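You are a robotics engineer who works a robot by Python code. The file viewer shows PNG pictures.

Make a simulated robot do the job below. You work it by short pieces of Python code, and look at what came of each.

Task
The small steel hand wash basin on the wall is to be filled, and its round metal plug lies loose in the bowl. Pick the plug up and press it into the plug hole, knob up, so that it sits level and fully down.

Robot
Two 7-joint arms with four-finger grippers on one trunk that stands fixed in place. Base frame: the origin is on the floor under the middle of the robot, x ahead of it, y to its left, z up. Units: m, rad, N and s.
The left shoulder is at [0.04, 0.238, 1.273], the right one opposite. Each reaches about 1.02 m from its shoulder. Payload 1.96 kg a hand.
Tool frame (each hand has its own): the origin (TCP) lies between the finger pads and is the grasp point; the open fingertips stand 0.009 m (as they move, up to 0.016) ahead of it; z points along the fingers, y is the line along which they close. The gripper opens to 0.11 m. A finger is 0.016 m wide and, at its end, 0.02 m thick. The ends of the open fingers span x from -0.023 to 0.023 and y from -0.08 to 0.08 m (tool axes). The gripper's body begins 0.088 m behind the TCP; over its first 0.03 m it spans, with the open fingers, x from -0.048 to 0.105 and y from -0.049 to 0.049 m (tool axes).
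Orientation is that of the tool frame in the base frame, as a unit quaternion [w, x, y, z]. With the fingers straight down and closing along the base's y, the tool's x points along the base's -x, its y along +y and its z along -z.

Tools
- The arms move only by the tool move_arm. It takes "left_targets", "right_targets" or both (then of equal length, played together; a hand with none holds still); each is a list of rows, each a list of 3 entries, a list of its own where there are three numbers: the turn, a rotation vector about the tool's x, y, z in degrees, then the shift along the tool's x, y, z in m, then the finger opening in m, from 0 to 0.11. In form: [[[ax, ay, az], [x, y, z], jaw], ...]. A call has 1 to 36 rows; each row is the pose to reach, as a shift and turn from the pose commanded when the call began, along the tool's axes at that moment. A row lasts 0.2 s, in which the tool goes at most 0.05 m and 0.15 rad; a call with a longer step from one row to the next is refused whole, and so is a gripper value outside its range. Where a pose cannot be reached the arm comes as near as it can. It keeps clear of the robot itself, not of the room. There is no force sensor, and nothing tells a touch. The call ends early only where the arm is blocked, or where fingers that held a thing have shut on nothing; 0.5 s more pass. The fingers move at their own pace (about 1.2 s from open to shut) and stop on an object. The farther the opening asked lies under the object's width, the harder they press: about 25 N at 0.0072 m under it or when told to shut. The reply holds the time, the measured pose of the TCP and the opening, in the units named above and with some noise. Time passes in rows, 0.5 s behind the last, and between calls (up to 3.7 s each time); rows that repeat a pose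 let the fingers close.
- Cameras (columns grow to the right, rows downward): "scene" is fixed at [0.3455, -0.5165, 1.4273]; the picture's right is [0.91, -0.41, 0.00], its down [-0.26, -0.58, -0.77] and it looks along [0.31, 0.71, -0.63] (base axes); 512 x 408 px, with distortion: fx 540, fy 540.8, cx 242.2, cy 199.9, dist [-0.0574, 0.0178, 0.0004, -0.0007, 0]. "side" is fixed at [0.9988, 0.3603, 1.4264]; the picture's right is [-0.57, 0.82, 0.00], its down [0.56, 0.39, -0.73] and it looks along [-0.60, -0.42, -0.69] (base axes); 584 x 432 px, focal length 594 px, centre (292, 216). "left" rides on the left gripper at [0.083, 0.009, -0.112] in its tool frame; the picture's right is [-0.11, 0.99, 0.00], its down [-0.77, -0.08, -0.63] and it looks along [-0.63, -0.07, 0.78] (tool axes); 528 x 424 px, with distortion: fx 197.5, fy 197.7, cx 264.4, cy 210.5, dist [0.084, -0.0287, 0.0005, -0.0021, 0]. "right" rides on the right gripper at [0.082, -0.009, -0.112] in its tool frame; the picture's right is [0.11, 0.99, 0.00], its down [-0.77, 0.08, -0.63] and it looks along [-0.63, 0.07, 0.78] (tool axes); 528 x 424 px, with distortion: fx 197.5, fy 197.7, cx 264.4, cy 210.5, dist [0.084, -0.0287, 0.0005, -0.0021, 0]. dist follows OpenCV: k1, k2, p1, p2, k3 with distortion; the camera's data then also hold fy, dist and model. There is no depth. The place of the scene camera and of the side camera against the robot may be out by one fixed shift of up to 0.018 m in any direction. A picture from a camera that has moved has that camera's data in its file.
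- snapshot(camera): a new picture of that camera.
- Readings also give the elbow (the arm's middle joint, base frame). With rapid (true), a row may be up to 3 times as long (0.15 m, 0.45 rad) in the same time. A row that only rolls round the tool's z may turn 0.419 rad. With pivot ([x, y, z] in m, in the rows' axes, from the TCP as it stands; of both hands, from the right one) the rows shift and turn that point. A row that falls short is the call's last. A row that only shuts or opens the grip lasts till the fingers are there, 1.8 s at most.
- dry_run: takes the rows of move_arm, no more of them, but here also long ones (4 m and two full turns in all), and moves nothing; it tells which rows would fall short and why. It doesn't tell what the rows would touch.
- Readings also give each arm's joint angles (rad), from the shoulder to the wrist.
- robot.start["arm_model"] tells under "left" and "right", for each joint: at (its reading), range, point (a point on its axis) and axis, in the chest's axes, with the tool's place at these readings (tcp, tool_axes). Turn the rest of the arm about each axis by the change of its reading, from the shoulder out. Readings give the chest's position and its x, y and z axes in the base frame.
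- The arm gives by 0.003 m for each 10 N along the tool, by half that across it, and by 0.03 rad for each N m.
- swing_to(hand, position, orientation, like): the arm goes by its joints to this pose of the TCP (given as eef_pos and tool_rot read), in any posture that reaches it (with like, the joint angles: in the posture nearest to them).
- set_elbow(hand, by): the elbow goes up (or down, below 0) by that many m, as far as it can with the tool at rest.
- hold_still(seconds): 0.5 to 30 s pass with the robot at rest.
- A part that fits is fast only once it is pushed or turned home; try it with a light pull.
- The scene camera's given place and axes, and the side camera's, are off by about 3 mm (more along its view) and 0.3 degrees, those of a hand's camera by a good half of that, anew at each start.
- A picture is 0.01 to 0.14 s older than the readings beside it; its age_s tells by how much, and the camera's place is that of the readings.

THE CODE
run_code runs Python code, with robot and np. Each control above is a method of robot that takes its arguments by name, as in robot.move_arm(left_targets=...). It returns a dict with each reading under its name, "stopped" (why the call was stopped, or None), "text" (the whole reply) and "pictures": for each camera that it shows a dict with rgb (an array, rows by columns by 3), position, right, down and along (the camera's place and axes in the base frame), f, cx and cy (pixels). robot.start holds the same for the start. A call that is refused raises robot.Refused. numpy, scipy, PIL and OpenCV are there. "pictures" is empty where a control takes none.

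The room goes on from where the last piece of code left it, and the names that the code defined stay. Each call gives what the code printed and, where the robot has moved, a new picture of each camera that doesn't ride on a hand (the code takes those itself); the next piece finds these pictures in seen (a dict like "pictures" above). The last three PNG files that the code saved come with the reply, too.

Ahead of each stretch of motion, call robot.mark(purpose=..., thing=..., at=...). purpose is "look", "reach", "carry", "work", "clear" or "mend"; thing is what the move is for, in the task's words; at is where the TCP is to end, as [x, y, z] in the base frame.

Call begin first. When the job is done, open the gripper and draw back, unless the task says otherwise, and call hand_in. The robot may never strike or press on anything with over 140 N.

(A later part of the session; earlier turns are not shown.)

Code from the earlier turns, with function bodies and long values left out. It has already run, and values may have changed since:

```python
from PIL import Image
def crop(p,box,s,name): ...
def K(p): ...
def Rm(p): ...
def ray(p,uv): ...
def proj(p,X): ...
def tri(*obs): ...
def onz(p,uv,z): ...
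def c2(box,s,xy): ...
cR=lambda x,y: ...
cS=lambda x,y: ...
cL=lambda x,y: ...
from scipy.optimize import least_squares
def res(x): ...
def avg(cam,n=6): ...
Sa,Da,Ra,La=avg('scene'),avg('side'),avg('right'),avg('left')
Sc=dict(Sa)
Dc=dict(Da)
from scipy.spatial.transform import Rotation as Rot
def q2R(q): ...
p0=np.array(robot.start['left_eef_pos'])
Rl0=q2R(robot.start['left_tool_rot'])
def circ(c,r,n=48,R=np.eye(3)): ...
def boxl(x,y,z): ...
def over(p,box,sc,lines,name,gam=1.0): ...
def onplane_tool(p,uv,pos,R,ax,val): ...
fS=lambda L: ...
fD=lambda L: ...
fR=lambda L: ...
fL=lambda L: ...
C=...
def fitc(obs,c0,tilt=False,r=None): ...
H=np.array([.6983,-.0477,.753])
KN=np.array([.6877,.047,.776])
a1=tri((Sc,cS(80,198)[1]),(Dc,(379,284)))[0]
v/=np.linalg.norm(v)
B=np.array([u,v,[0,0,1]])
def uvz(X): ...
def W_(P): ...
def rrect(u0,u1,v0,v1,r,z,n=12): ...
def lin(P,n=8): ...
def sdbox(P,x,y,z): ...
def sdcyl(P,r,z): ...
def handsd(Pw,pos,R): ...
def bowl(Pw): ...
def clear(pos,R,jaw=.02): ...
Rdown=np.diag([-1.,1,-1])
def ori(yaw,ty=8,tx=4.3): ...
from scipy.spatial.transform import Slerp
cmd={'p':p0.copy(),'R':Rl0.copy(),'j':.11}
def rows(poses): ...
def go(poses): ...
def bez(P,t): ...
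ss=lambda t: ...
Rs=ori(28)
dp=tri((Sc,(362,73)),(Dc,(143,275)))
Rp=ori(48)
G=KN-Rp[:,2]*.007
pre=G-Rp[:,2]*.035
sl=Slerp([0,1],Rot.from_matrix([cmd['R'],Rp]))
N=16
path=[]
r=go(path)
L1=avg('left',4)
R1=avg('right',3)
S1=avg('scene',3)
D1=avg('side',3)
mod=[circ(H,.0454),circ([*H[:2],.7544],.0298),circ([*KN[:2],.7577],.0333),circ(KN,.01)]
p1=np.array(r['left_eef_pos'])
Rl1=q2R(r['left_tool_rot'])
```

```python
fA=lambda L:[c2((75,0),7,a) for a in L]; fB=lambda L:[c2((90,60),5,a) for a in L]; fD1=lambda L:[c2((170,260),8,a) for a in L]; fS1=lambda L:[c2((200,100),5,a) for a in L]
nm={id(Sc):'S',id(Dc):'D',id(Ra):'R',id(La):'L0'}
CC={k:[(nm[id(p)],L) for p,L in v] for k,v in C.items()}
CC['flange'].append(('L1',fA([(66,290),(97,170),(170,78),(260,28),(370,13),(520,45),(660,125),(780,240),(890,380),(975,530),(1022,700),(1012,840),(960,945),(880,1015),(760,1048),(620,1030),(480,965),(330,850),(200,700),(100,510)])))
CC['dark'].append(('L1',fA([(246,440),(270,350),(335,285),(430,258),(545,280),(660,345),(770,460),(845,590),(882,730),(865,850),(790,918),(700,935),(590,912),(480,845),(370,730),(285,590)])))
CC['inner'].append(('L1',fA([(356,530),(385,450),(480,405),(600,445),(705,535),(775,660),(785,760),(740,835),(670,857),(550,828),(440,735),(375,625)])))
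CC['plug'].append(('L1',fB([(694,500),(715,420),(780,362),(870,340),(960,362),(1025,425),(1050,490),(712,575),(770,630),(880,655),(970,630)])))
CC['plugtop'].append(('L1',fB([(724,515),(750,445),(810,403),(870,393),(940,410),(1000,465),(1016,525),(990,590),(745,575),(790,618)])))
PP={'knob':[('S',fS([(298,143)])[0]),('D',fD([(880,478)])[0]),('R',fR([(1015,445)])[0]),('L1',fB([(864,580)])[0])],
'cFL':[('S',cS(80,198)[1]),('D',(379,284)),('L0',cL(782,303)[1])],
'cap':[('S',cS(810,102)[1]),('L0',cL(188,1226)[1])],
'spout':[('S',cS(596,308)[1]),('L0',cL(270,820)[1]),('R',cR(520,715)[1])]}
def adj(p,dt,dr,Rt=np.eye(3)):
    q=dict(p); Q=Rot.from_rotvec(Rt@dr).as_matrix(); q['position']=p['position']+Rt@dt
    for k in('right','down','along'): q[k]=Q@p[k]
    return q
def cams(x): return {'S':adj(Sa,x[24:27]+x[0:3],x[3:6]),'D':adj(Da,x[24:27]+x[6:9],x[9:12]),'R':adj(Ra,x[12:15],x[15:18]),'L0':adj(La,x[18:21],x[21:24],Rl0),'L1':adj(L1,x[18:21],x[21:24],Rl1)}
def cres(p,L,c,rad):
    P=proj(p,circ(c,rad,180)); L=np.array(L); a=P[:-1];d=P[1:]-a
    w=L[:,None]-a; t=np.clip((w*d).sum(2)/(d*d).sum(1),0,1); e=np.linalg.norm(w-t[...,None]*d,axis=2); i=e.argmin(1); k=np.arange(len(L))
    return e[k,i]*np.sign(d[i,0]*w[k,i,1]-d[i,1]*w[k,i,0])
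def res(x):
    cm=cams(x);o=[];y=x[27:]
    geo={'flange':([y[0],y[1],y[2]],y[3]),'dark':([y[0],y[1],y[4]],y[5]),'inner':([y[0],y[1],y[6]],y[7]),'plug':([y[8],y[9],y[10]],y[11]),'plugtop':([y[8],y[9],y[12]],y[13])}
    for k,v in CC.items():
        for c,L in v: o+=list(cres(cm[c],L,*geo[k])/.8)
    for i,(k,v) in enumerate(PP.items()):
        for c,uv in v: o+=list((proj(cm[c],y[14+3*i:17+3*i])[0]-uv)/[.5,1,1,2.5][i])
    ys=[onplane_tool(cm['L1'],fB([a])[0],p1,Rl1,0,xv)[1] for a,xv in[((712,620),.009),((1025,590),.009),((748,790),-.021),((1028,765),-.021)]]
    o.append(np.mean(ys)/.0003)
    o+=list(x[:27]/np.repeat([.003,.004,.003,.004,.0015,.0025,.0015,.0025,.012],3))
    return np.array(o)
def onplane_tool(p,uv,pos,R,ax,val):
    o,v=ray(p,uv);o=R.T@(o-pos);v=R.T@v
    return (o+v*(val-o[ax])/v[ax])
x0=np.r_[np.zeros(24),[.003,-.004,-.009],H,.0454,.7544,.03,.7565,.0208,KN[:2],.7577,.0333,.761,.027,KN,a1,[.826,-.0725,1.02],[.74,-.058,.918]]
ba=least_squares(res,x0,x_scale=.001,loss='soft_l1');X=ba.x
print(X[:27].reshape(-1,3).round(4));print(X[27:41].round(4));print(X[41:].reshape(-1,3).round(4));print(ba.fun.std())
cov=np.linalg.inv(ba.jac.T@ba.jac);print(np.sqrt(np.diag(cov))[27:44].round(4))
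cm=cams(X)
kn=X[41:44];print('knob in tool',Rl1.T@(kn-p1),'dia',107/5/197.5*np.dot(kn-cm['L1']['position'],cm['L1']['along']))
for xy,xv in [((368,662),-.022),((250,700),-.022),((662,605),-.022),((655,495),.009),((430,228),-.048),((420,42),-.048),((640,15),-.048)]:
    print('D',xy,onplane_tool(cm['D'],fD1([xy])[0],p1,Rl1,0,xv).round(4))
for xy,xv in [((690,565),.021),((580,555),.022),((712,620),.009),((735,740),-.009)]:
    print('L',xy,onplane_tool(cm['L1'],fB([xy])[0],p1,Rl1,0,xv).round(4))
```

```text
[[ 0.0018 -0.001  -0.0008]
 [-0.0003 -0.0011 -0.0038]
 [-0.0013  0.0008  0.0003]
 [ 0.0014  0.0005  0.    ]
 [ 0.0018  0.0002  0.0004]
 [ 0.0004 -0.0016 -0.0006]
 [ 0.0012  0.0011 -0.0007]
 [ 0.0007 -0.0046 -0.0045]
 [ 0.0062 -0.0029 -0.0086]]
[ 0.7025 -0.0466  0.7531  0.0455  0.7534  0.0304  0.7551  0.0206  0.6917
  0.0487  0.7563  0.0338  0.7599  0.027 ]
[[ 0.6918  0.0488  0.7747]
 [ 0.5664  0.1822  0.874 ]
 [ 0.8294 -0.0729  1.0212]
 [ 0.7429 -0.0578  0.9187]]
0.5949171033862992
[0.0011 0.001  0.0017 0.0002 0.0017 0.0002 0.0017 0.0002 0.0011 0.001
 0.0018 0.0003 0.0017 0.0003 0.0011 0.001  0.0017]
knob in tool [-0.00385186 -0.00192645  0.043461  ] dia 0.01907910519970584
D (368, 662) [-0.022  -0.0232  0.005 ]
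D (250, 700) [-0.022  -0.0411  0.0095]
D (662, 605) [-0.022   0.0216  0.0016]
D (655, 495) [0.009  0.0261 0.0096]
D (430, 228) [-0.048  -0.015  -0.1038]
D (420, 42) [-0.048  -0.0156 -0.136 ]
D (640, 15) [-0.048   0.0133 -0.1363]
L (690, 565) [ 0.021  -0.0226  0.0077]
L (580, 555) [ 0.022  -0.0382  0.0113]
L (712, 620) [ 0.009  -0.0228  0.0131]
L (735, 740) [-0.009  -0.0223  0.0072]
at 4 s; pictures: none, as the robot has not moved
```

```python
def wc(p,c):
    q=dict(cm[c]);q['rgb']=p['rgb'];return q
fl=[]
for sx in(1,-1):
    for sy in(1,-1):
        fl.append(np.array([[.007,.0226,.009],[.023,.0226,.009],[.023,.042,.0135],[.007,.042,.0135],[.007,.0226,.009],[.007,.029,-.025],[.023,.029,-.025],[.023,.0226,.009]])*[sx,sy,1])
Wf=[f@Rl1.T+p1 for f in fl]+[kn[None]]
over(wc(R1,'R'),(440,90,528,178),11,Wf,'a.png',.6)
over(wc(S1,'S'),(240,205,325,275),12,Wf,'b.png',.55)
over(wc(D1,'D'),(180,295,290,370),10,Wf,'c.png',.55)
print(Rl1.T@(cm['R']['position']-p1),Rl1.T@(cm['S']['position']-p1),Rl1.T@(cm['D']['position']-p1))
```

```text
[ 0.27169532 -0.20759616 -0.34409503] [ 0.55453723 -0.18385682 -0.66874561] [-0.52401666 -0.07087852 -0.532365  ]
at 4 s; pictures: a.png, b.png, c.png
```

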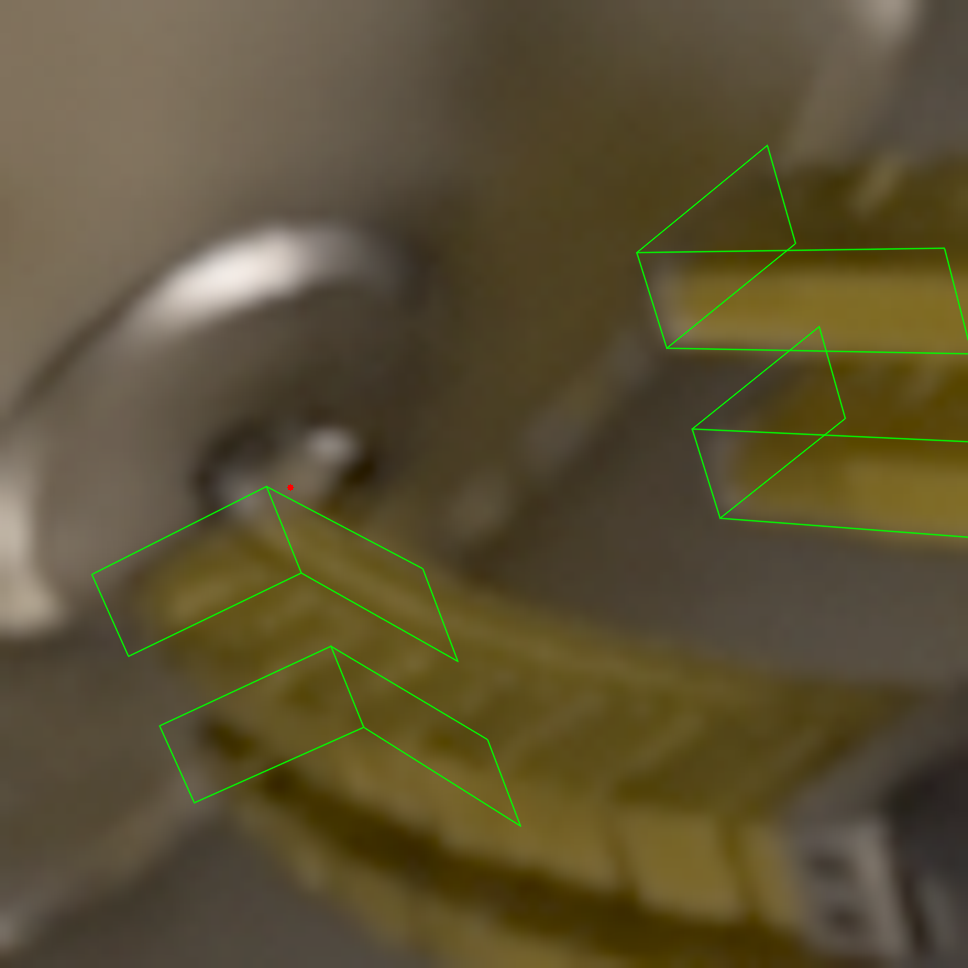

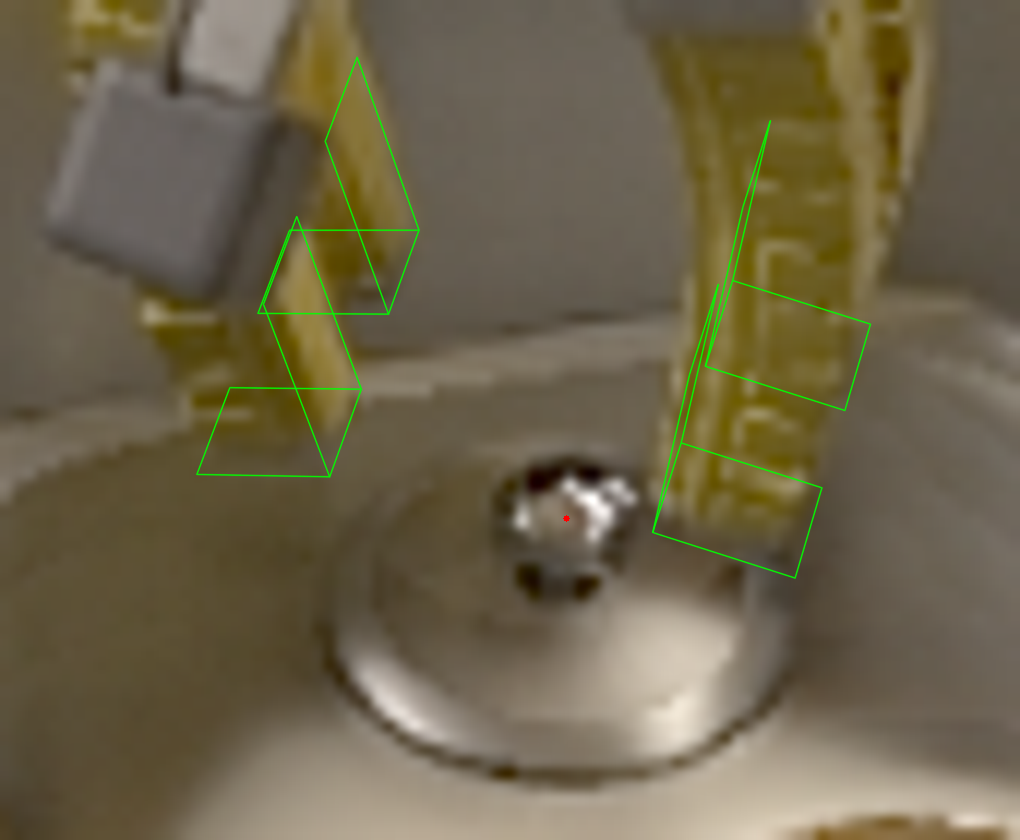

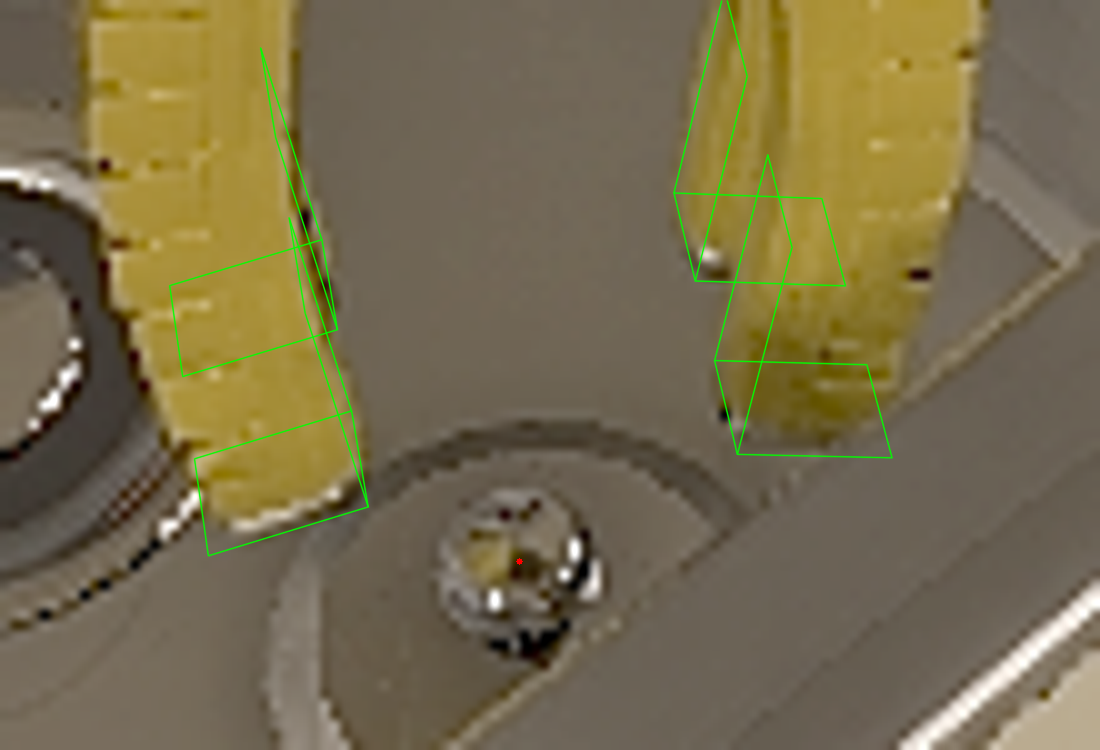

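```python
H2=np.array([X[27],X[28],X[29]])
G=kn-Rp[:,2]*.0043
st=cmd['p'].copy()
path=[(bez([st,G-Rp[:,2]*.022,G],ss(i/6)),Rp,.042+(.032-.042)*min(1,i/2)) for i in range(1,7)]
print(G,clear(G,Rp,.032))
robot.mark(purpose='reach',thing='plug',at=G.tolist())
r=go(path)
def look(r,n=3):
    Rt=q2R(r['left_tool_rot'])
    return adj(avg('left',n),X[18:21],X[21:24],Rt),wc(avg('right',n),'R'),wc(avg('scene',n),'S'),wc(avg('side',n),'D')
def plugm(k): return [circ(k+[0,0,-.0184],.0338),circ(k+[0,0,-.0148],.027),k[None]]
holem=[circ(H2,.0455),circ(H2,.0304)]
def show(V,lines):
    over(V[0],(150,70,380,270),5,lines,'a.png',.7)
    over(V[1],(375,80,500,180),6,lines,'t1.png',.6);over(V[2],(245,225,370,325),6,lines,'t2.png',.6)
    Image.fromarray(np.hstack([np.array(Image.open(f)) for f in('t1.png','t2.png')])).save('b.png')
    over(V[3],(130,275,280,390),7,lines,'c.png',.55)
V2=look(r);show(V2,plugm(kn)+holem)
```

```text
[0.69119768 0.04853307 0.77894707] {'spout': 0.0568, 'lever': 0.0677, 'cam': 0.0221, 'body': 0.0116}
stopped None pos [0.6911, 0.049, 0.7794] err [-0.0001  0.0005  0.0005] rot err [-0.19  0.15 -0.18] grip 0.0333
left [ 0.6141 -0.0139  0.8773] [0. 0. 0.]
right [ 0.6031 -0.3121  1.136 ] [0. 0. 0.]
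scene [ 0.3455 -0.5165  1.4273] [0. 0. 0.]
side [0.9988 0.3603 1.4264] [0. 0. 0.]
at 5 s; pictures: scene, side, t2.png, b.png, c.png
```

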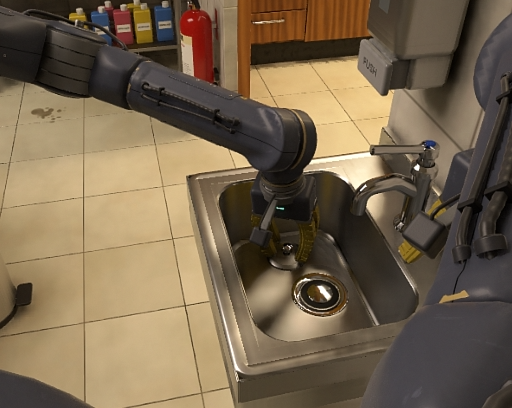

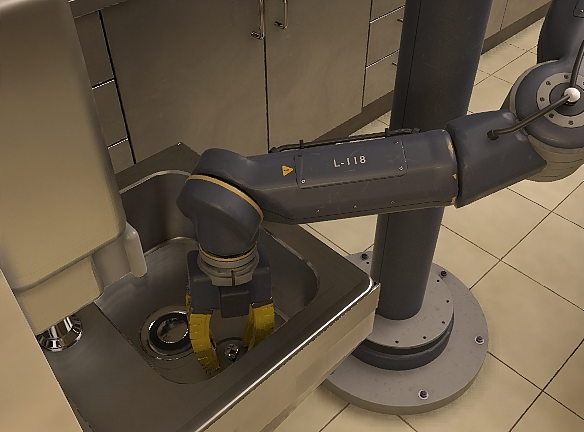

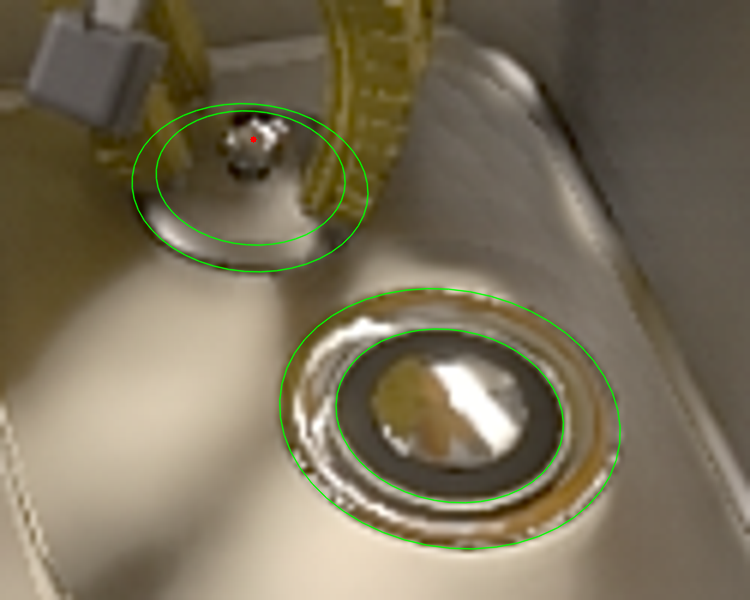

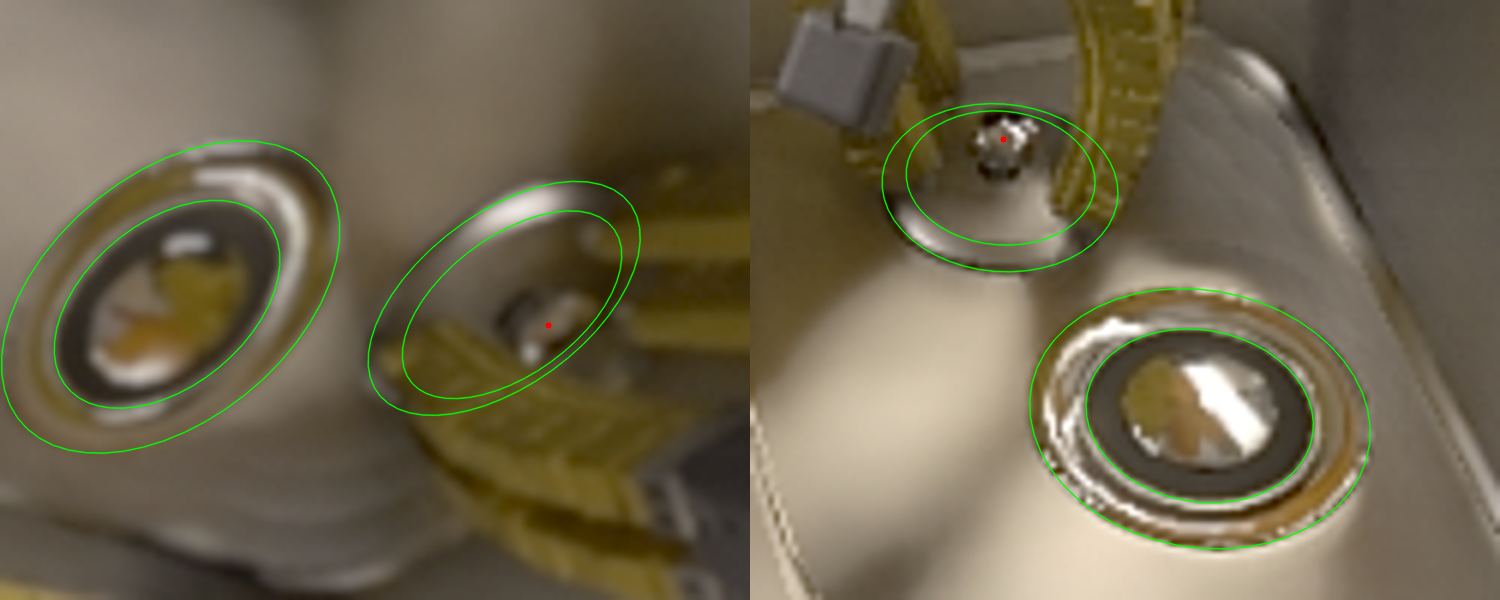

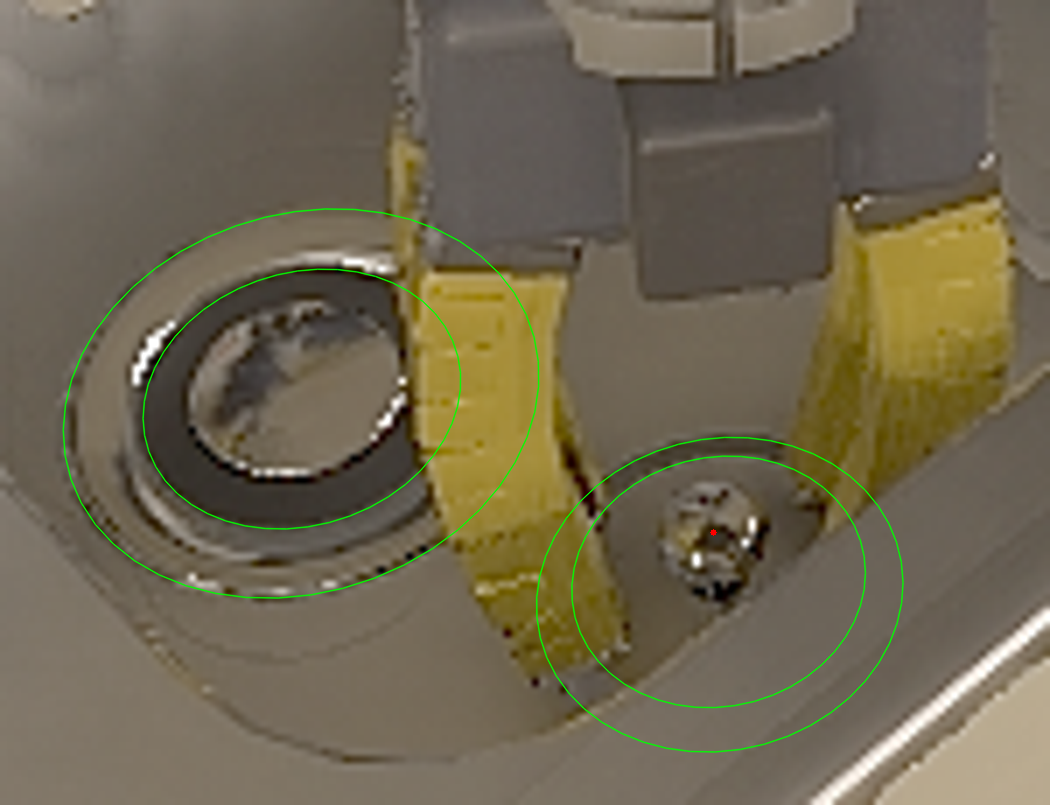

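View /workdir/runs/start0/a.png

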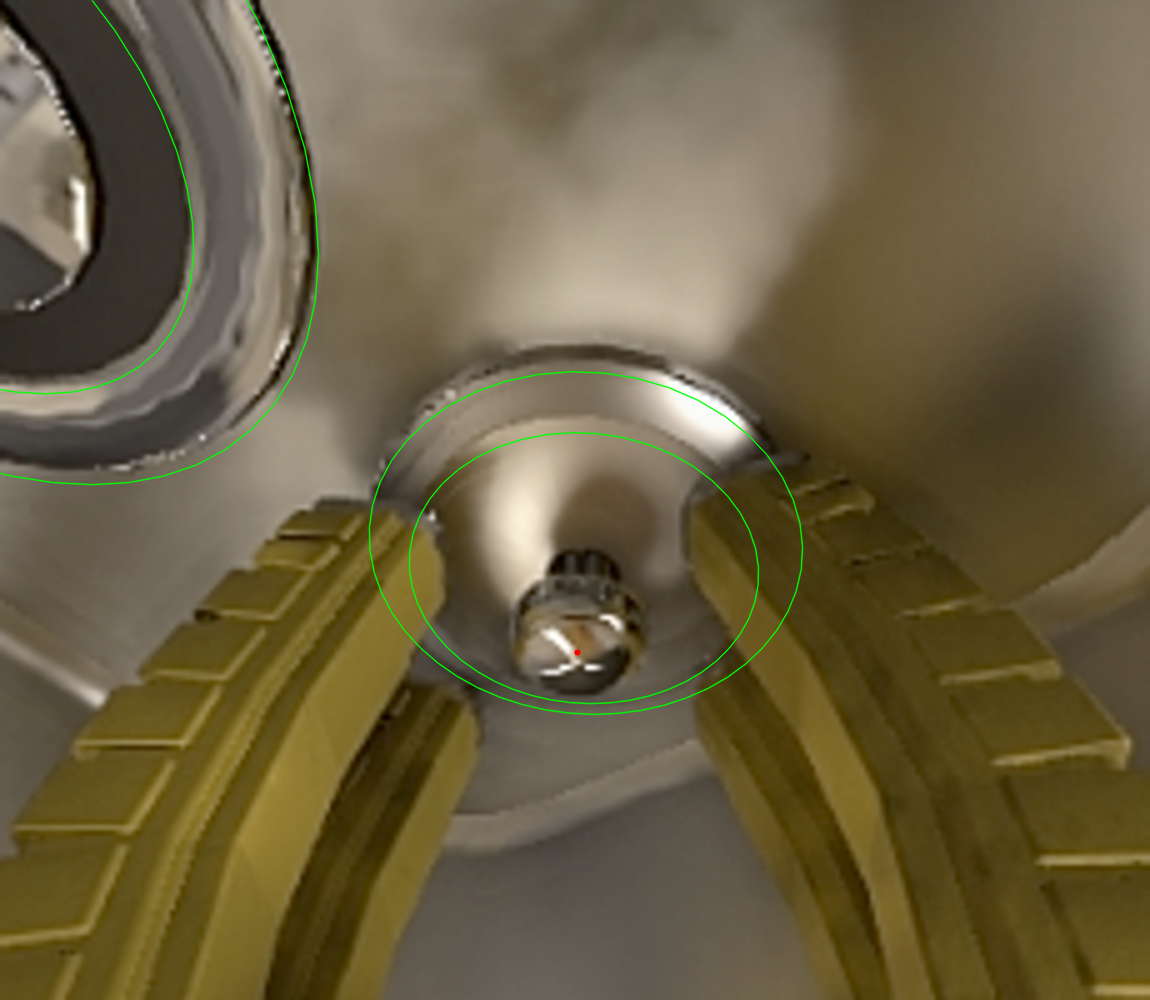

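```python
p2=np.array(r['left_eef_pos']);Rl2=q2R(r['left_tool_rot']);L2=avg('left',2)
for L_,p_,R_ in[(La,p0,Rl0),(L1,p1,Rl1),(L2,p2,Rl2)]: print((R_.T@(L_['position']-p_)).round(4),(R_.T@L_['along']).round(4))
f2=lambda L:[c2((150,70),5,a) for a in L]
CC['flange'].append(('L2',f2([(257,10),(298,110),(315,230),(290,350),(215,435),(100,468),(10,458)])))
CC['dark'].append(('L2',f2([(105,10),(165,110),(192,230),(165,325),(90,372),(10,377)])))
CC['inner'].append(('L2',f2([(10,30),(70,115),(97,210),(70,288),(20,310)])))
CC['plug'].append(('L2',f2([(378,470),(420,405),(490,365),(570,352),(660,364),(730,402),(775,452),(590,703)])))
CC['plugtop'].append(('L2',f2([(420,495),(470,445),(570,416),(660,430),(720,470)])))
PP['knob'].append(('L2',f2([(579,634)])[0]))
cams0=cams
def cams(x):
    c=cams0(x);e=x[-12:]
    c['L1']=adj(c['L1'],e[:3],e[3:6]);c['L2']=adj(adj(L2,x[18:21],x[21:24],Rl2),e[6:9],e[9:12]);return c
def res2(x): return np.r_[res(x),x[-12:]/np.repeat([.0005,.002,.0005,.002],3)]
ba=least_squares(res2,np.r_[X,np.zeros(12)],x_scale=.001,loss='soft_l1');X2=ba.x
print(X2[:27].reshape(-1,3).round(4));print(X2[27:41].round(4));print(X2[41:].reshape(-1,3).round(4));print(ba.fun.std())
print('knob in tool',Rl2.T@(X2[41:44]-p2),Rp.T@(X2[41:44]-G))
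```

```text
left [ 0.6141 -0.0139  0.8773] [0. 0. 0.]
[ 0.0829  0.0074 -0.1109] [-0.6245 -0.0672  0.7782]
[ 0.0825  0.0074 -0.1114] [-0.6287 -0.0656  0.7749]
[ 0.0841  0.007  -0.1111] [-0.6261 -0.0674  0.7769]
[[ 0.0016 -0.0011 -0.0006]
 [-0.0001 -0.0005 -0.005 ]
 [-0.0012  0.0008  0.0001]
 [ 0.0008  0.0002 -0.0006]
 [ 0.0012 -0.0003 -0.    ]
 [-0.0004 -0.0011 -0.0006]
 [ 0.0003  0.0013 -0.0007]
 [ 0.0006 -0.0024 -0.0018]
 [ 0.0053 -0.0034 -0.0093]]
[ 0.7016 -0.0473  0.7522  0.0455  0.7526  0.0304  0.7544  0.0205  0.691
  0.048   0.7555  0.0337  0.7592  0.0269]
[[ 0.691   0.0482  0.7737]
 [ 0.5664  0.1819  0.8736]
 [ 0.829  -0.0736  1.0203]
 [ 0.7423 -0.0583  0.9179]
 [-0.0006 -0.0007 -0.0005]
 [-0.0015  0.0027 -0.0007]
 [ 0.0002  0.0003  0.0002]
 [ 0.0009 -0.0007 -0.0002]]
0.5749235408956564
knob in tool [ 0.00146912 -0.00003053  0.00559878] [0.00115075 0.00032125 0.00515516]
at 5 s; pictures: none, as the robot has not moved
```

```python
X=X2;cm=cams(X);kn=X[41:44].copy();H2=X[27:30].copy();holem=[circ(H2,.0455),circ(H2,.0304)]
def show(V,lines):
    over(V[1],(375,80,500,180),6,lines,'t1.png',.6);over(V[2],(245,225,370,325),6,lines,'t2.png',.6)
    im=np.hstack([np.array(Image.open(f)) for f in('t1.png','t2.png')])
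    import os;os.remove('t1.png');os.remove('t2.png')
    over(V[0],(150,70,380,270),5,lines,'a.png',.7)
    Image.fromarray(im).save('b.png')
    over(V[3],(130,275,280,390),7,lines,'c.png',.55)
G=kn-Rp[:,2]*.004
robot.mark(purpose='reach',thing='plug',at=G.tolist())
r=go([(G,Rp,.022),(G,Rp,0.0)])
V3=look(r);show(V3,plugm(kn)+holem);r3=r
```

```text
stopped None pos [0.6905, 0.0477, 0.7766] err [ 0.0001 -0.0003 -0.001 ] rot err [-0.19  0.15 -0.18] grip 0.001
left [ 0.6154 -0.0146  0.8771] [0. 0. 0.]
right [ 0.6031 -0.3121  1.136 ] [0. 0. 0.]
scene [ 0.3455 -0.5165  1.4273] [0. 0. 0.]
side [0.9988 0.3603 1.4264] [0. 0. 0.]
at 6 s; pictures: scene, side, a.png, b.png, c.png
```

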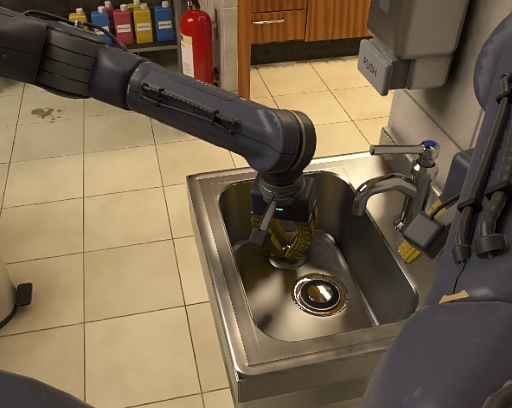

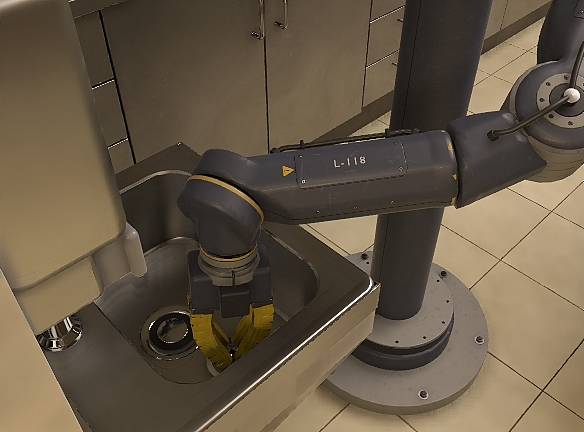

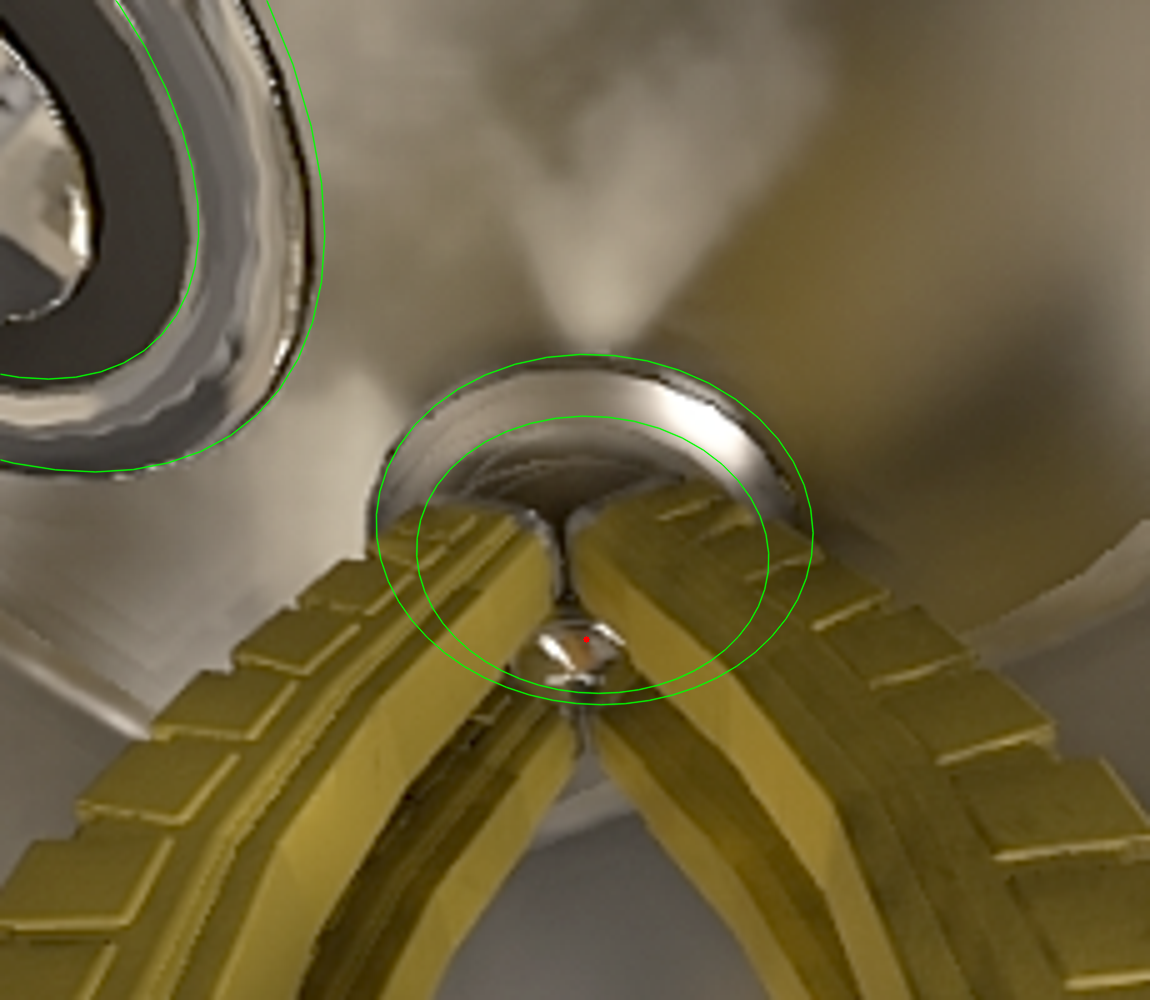

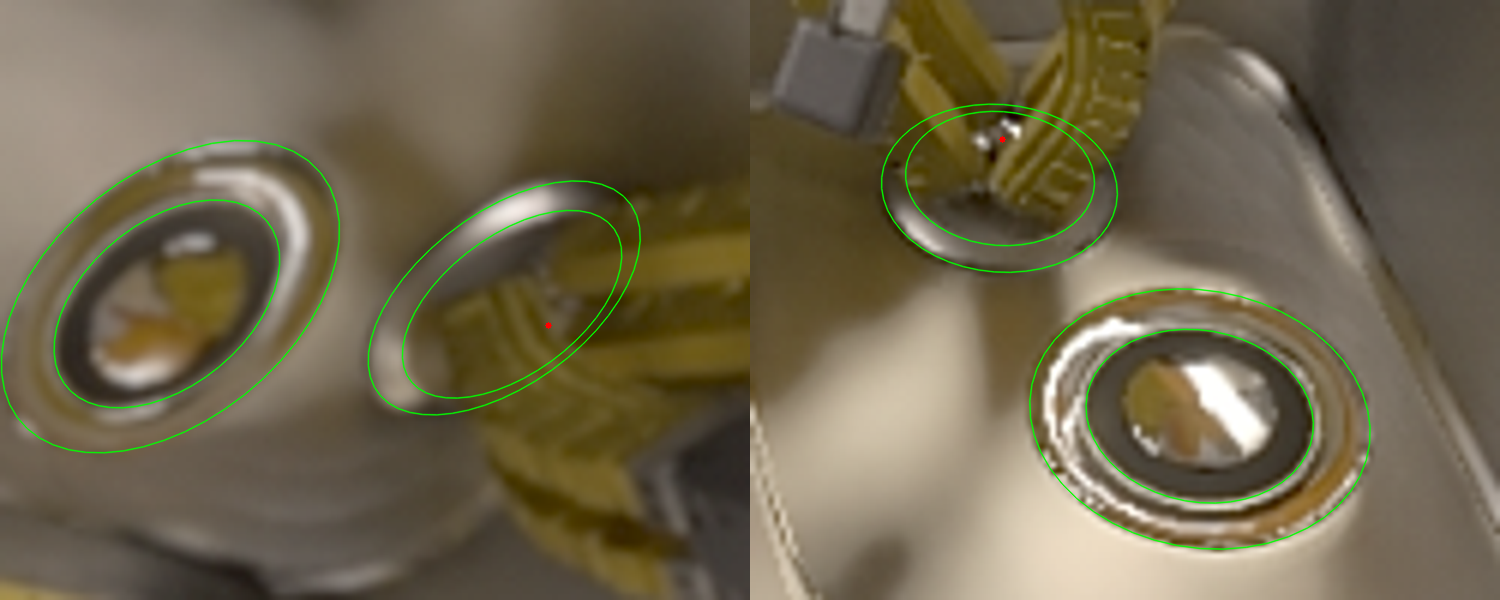

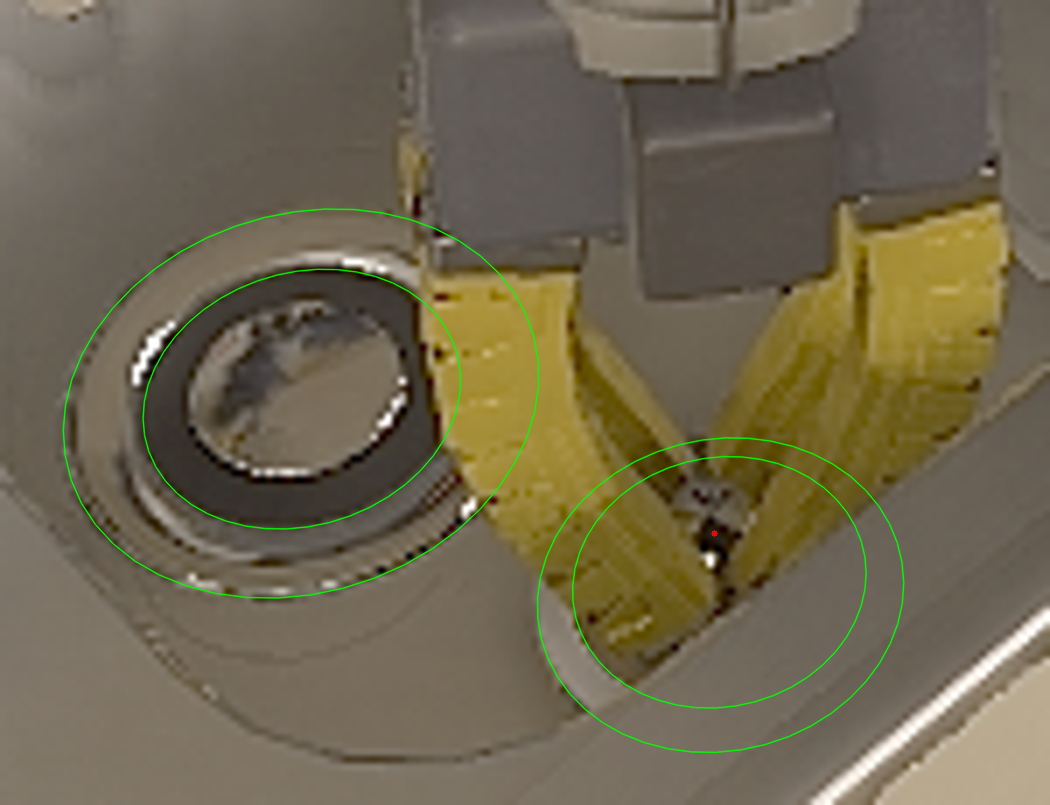

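```python
def pair(Va,Vb,i,box,sc,name,g=.55):
    ims=[]
    for V in(Va,Vb):
        im=Image.fromarray((255*(V[i]['rgb']/255.)**g).astype(np.uint8)).crop(box); ims.append(np.array(im.resize((im.width*sc,im.height*sc),Image.BICUBIC)))
    Image.fromarray(np.hstack(ims)).save(name)
V3=look(r3,8)
pair(V2,V3,0,(225,155,305,245),10,'a.png')
pair(V2,V3,2,(262,225,312,275),16,'b.png')
pair(V2,V3,3,(205,325,260,380),14,'c.png')
```

```text
left [ 0.6154 -0.0146  0.8771] [0. 0. 0.]
right [ 0.6031 -0.3121  1.136 ] [0. 0. 0.]
scene [ 0.3455 -0.5165  1.4273] [0. 0. 0.]
side [0.9988 0.3603 1.4264] [0. 0. 0.]
at 6 s; pictures: a.png, b.png, c.png
```

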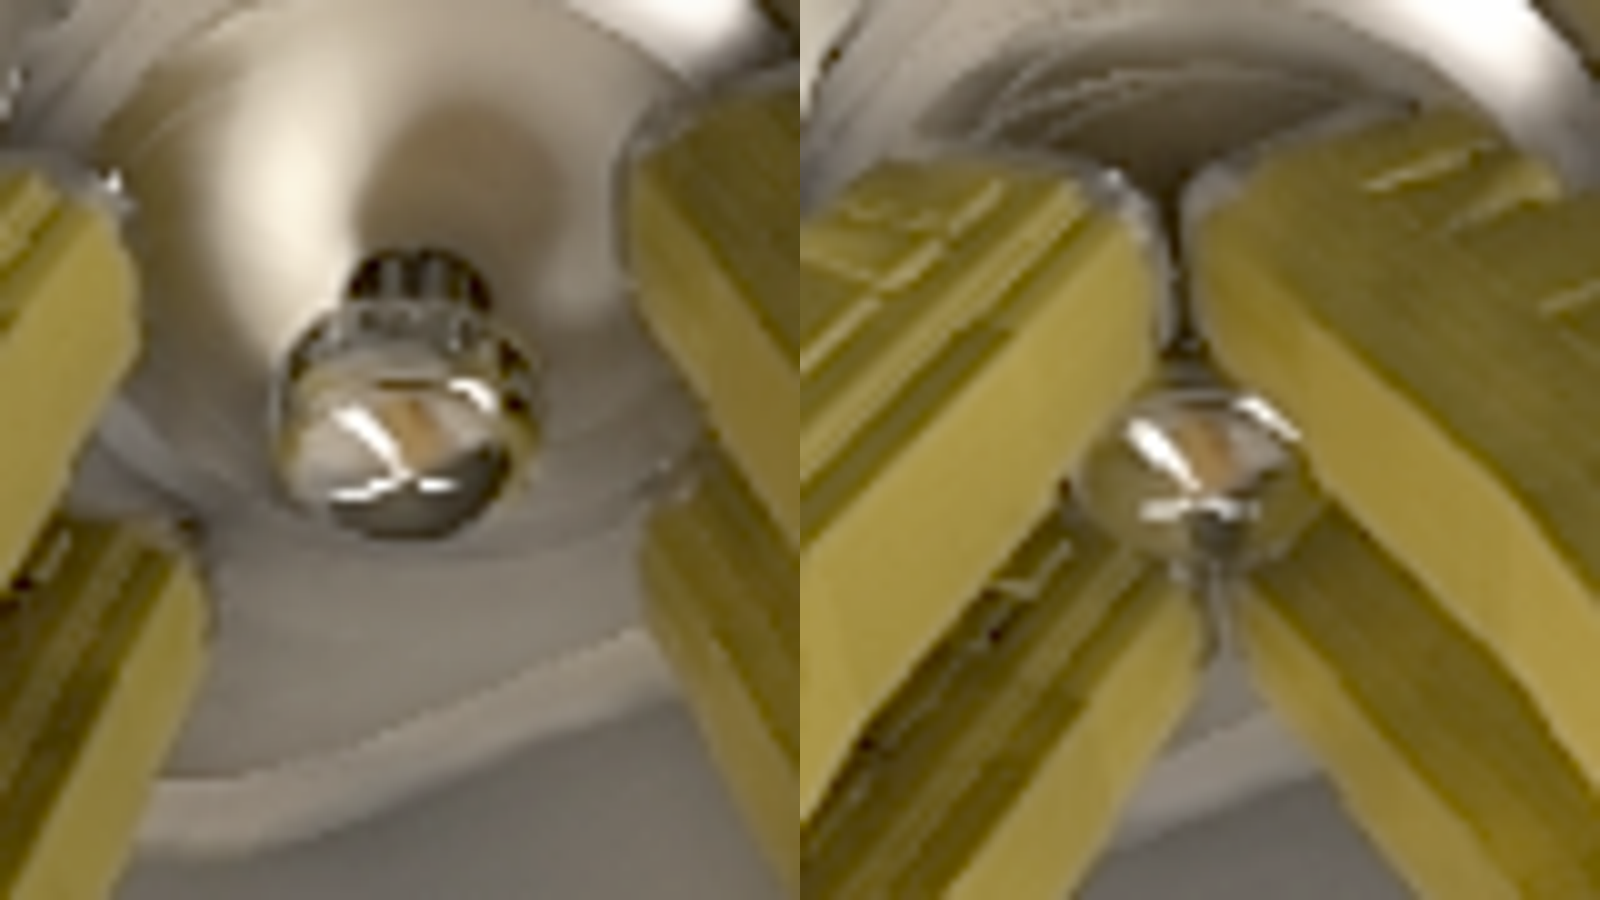

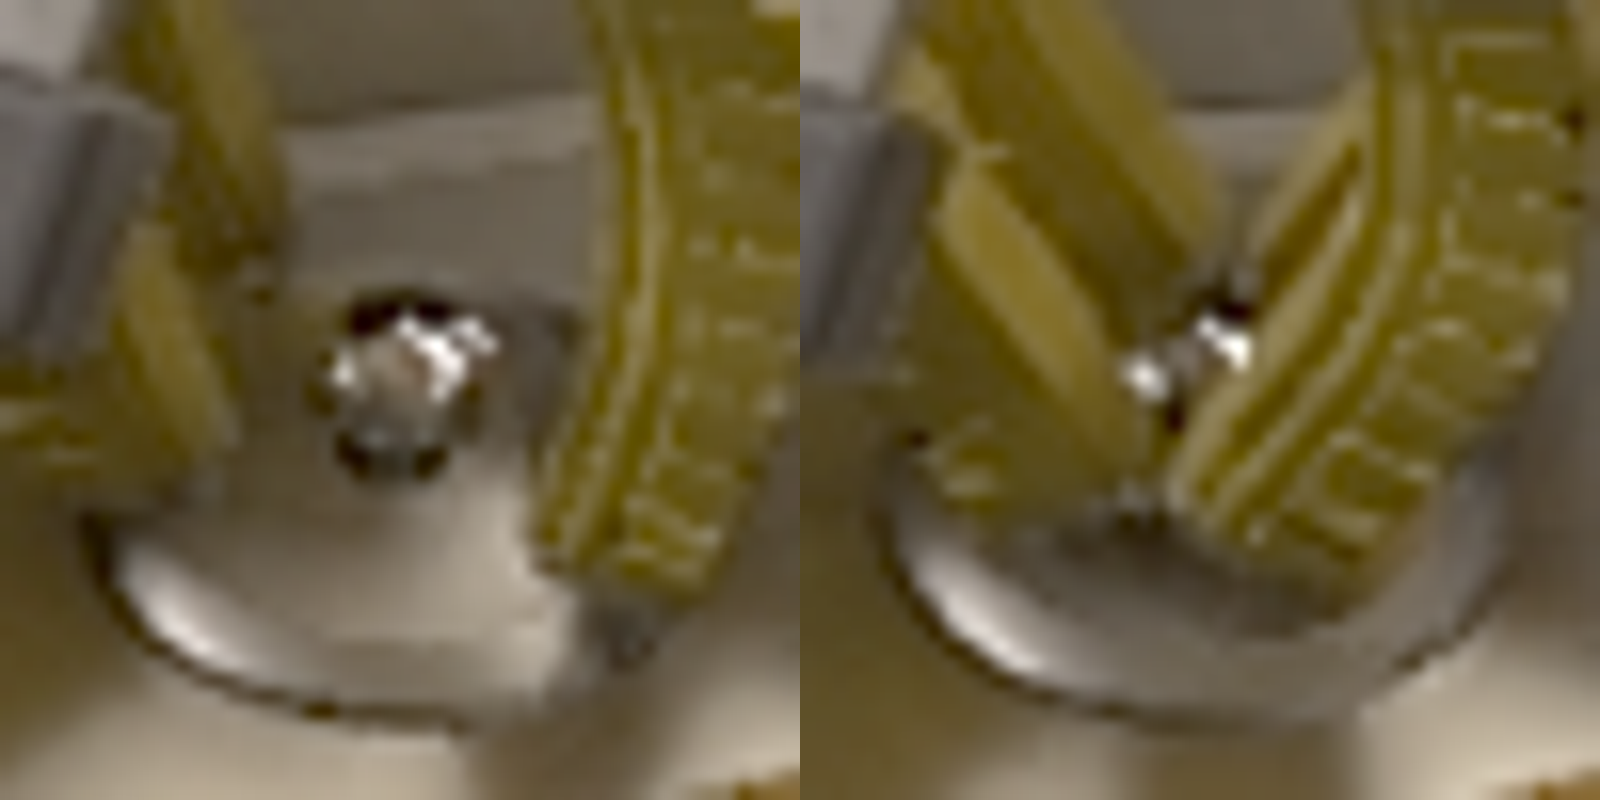

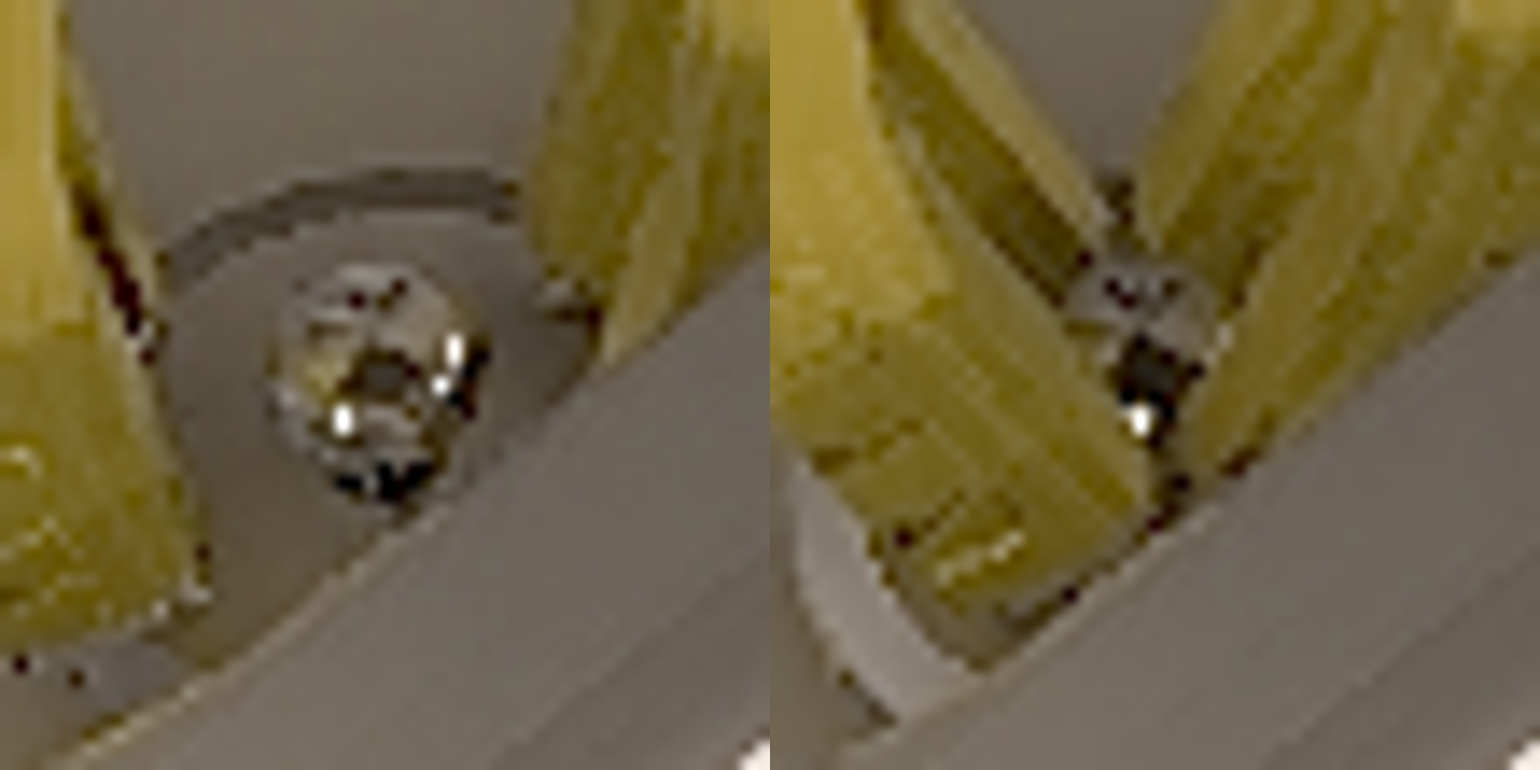

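```python
H=H2.copy()
print(uvz(X[50:53]),uvz(kn))
spc=lin(W_([[.042,-.002,.918],[.042,-.002,.94],[.054,0,.959],[.08,0,.968],[.105,0,.96],[.13,0,.94]]))
lvc=lin(W_([[.049,0,1.022],[.13,0,1.012]]))
Rs=ori(29); seatk=np.r_[H2[:2],kn[2]]; T0=seatk-Rs[:,2]*.004
robot.mark(purpose='carry',thing='plug',at=T0.tolist())
r=go([(G+[0,0,.003],Rp,0.),(G+[0,0,.009],Rp,0.),(G+[0,0,.014]-.003*v,Rp,0.)])
V4=look(r);show(V4,plugm(kn+cmd['p']-G)+holem)
```

```text
[ 0.04208002 -0.00318507  0.91791395] [-0.02831963  0.0918297   0.77367253]
stopped None pos [0.6904, 0.0452, 0.792] err [0.0006 0.0002 0.0004] rot err [-0.04  0.1  -0.17] grip 0.001
left [ 0.6141 -0.0167  0.8904] [0. 0. 0.]
right [ 0.6031 -0.3122  1.1359] [0. 0. 0.]
scene [ 0.3455 -0.5165  1.4273] [0. 0. 0.]
side [0.9988 0.3603 1.4264] [0. 0. 0.]
at 7 s; pictures: scene, side, a.png, b.png, c.png
```

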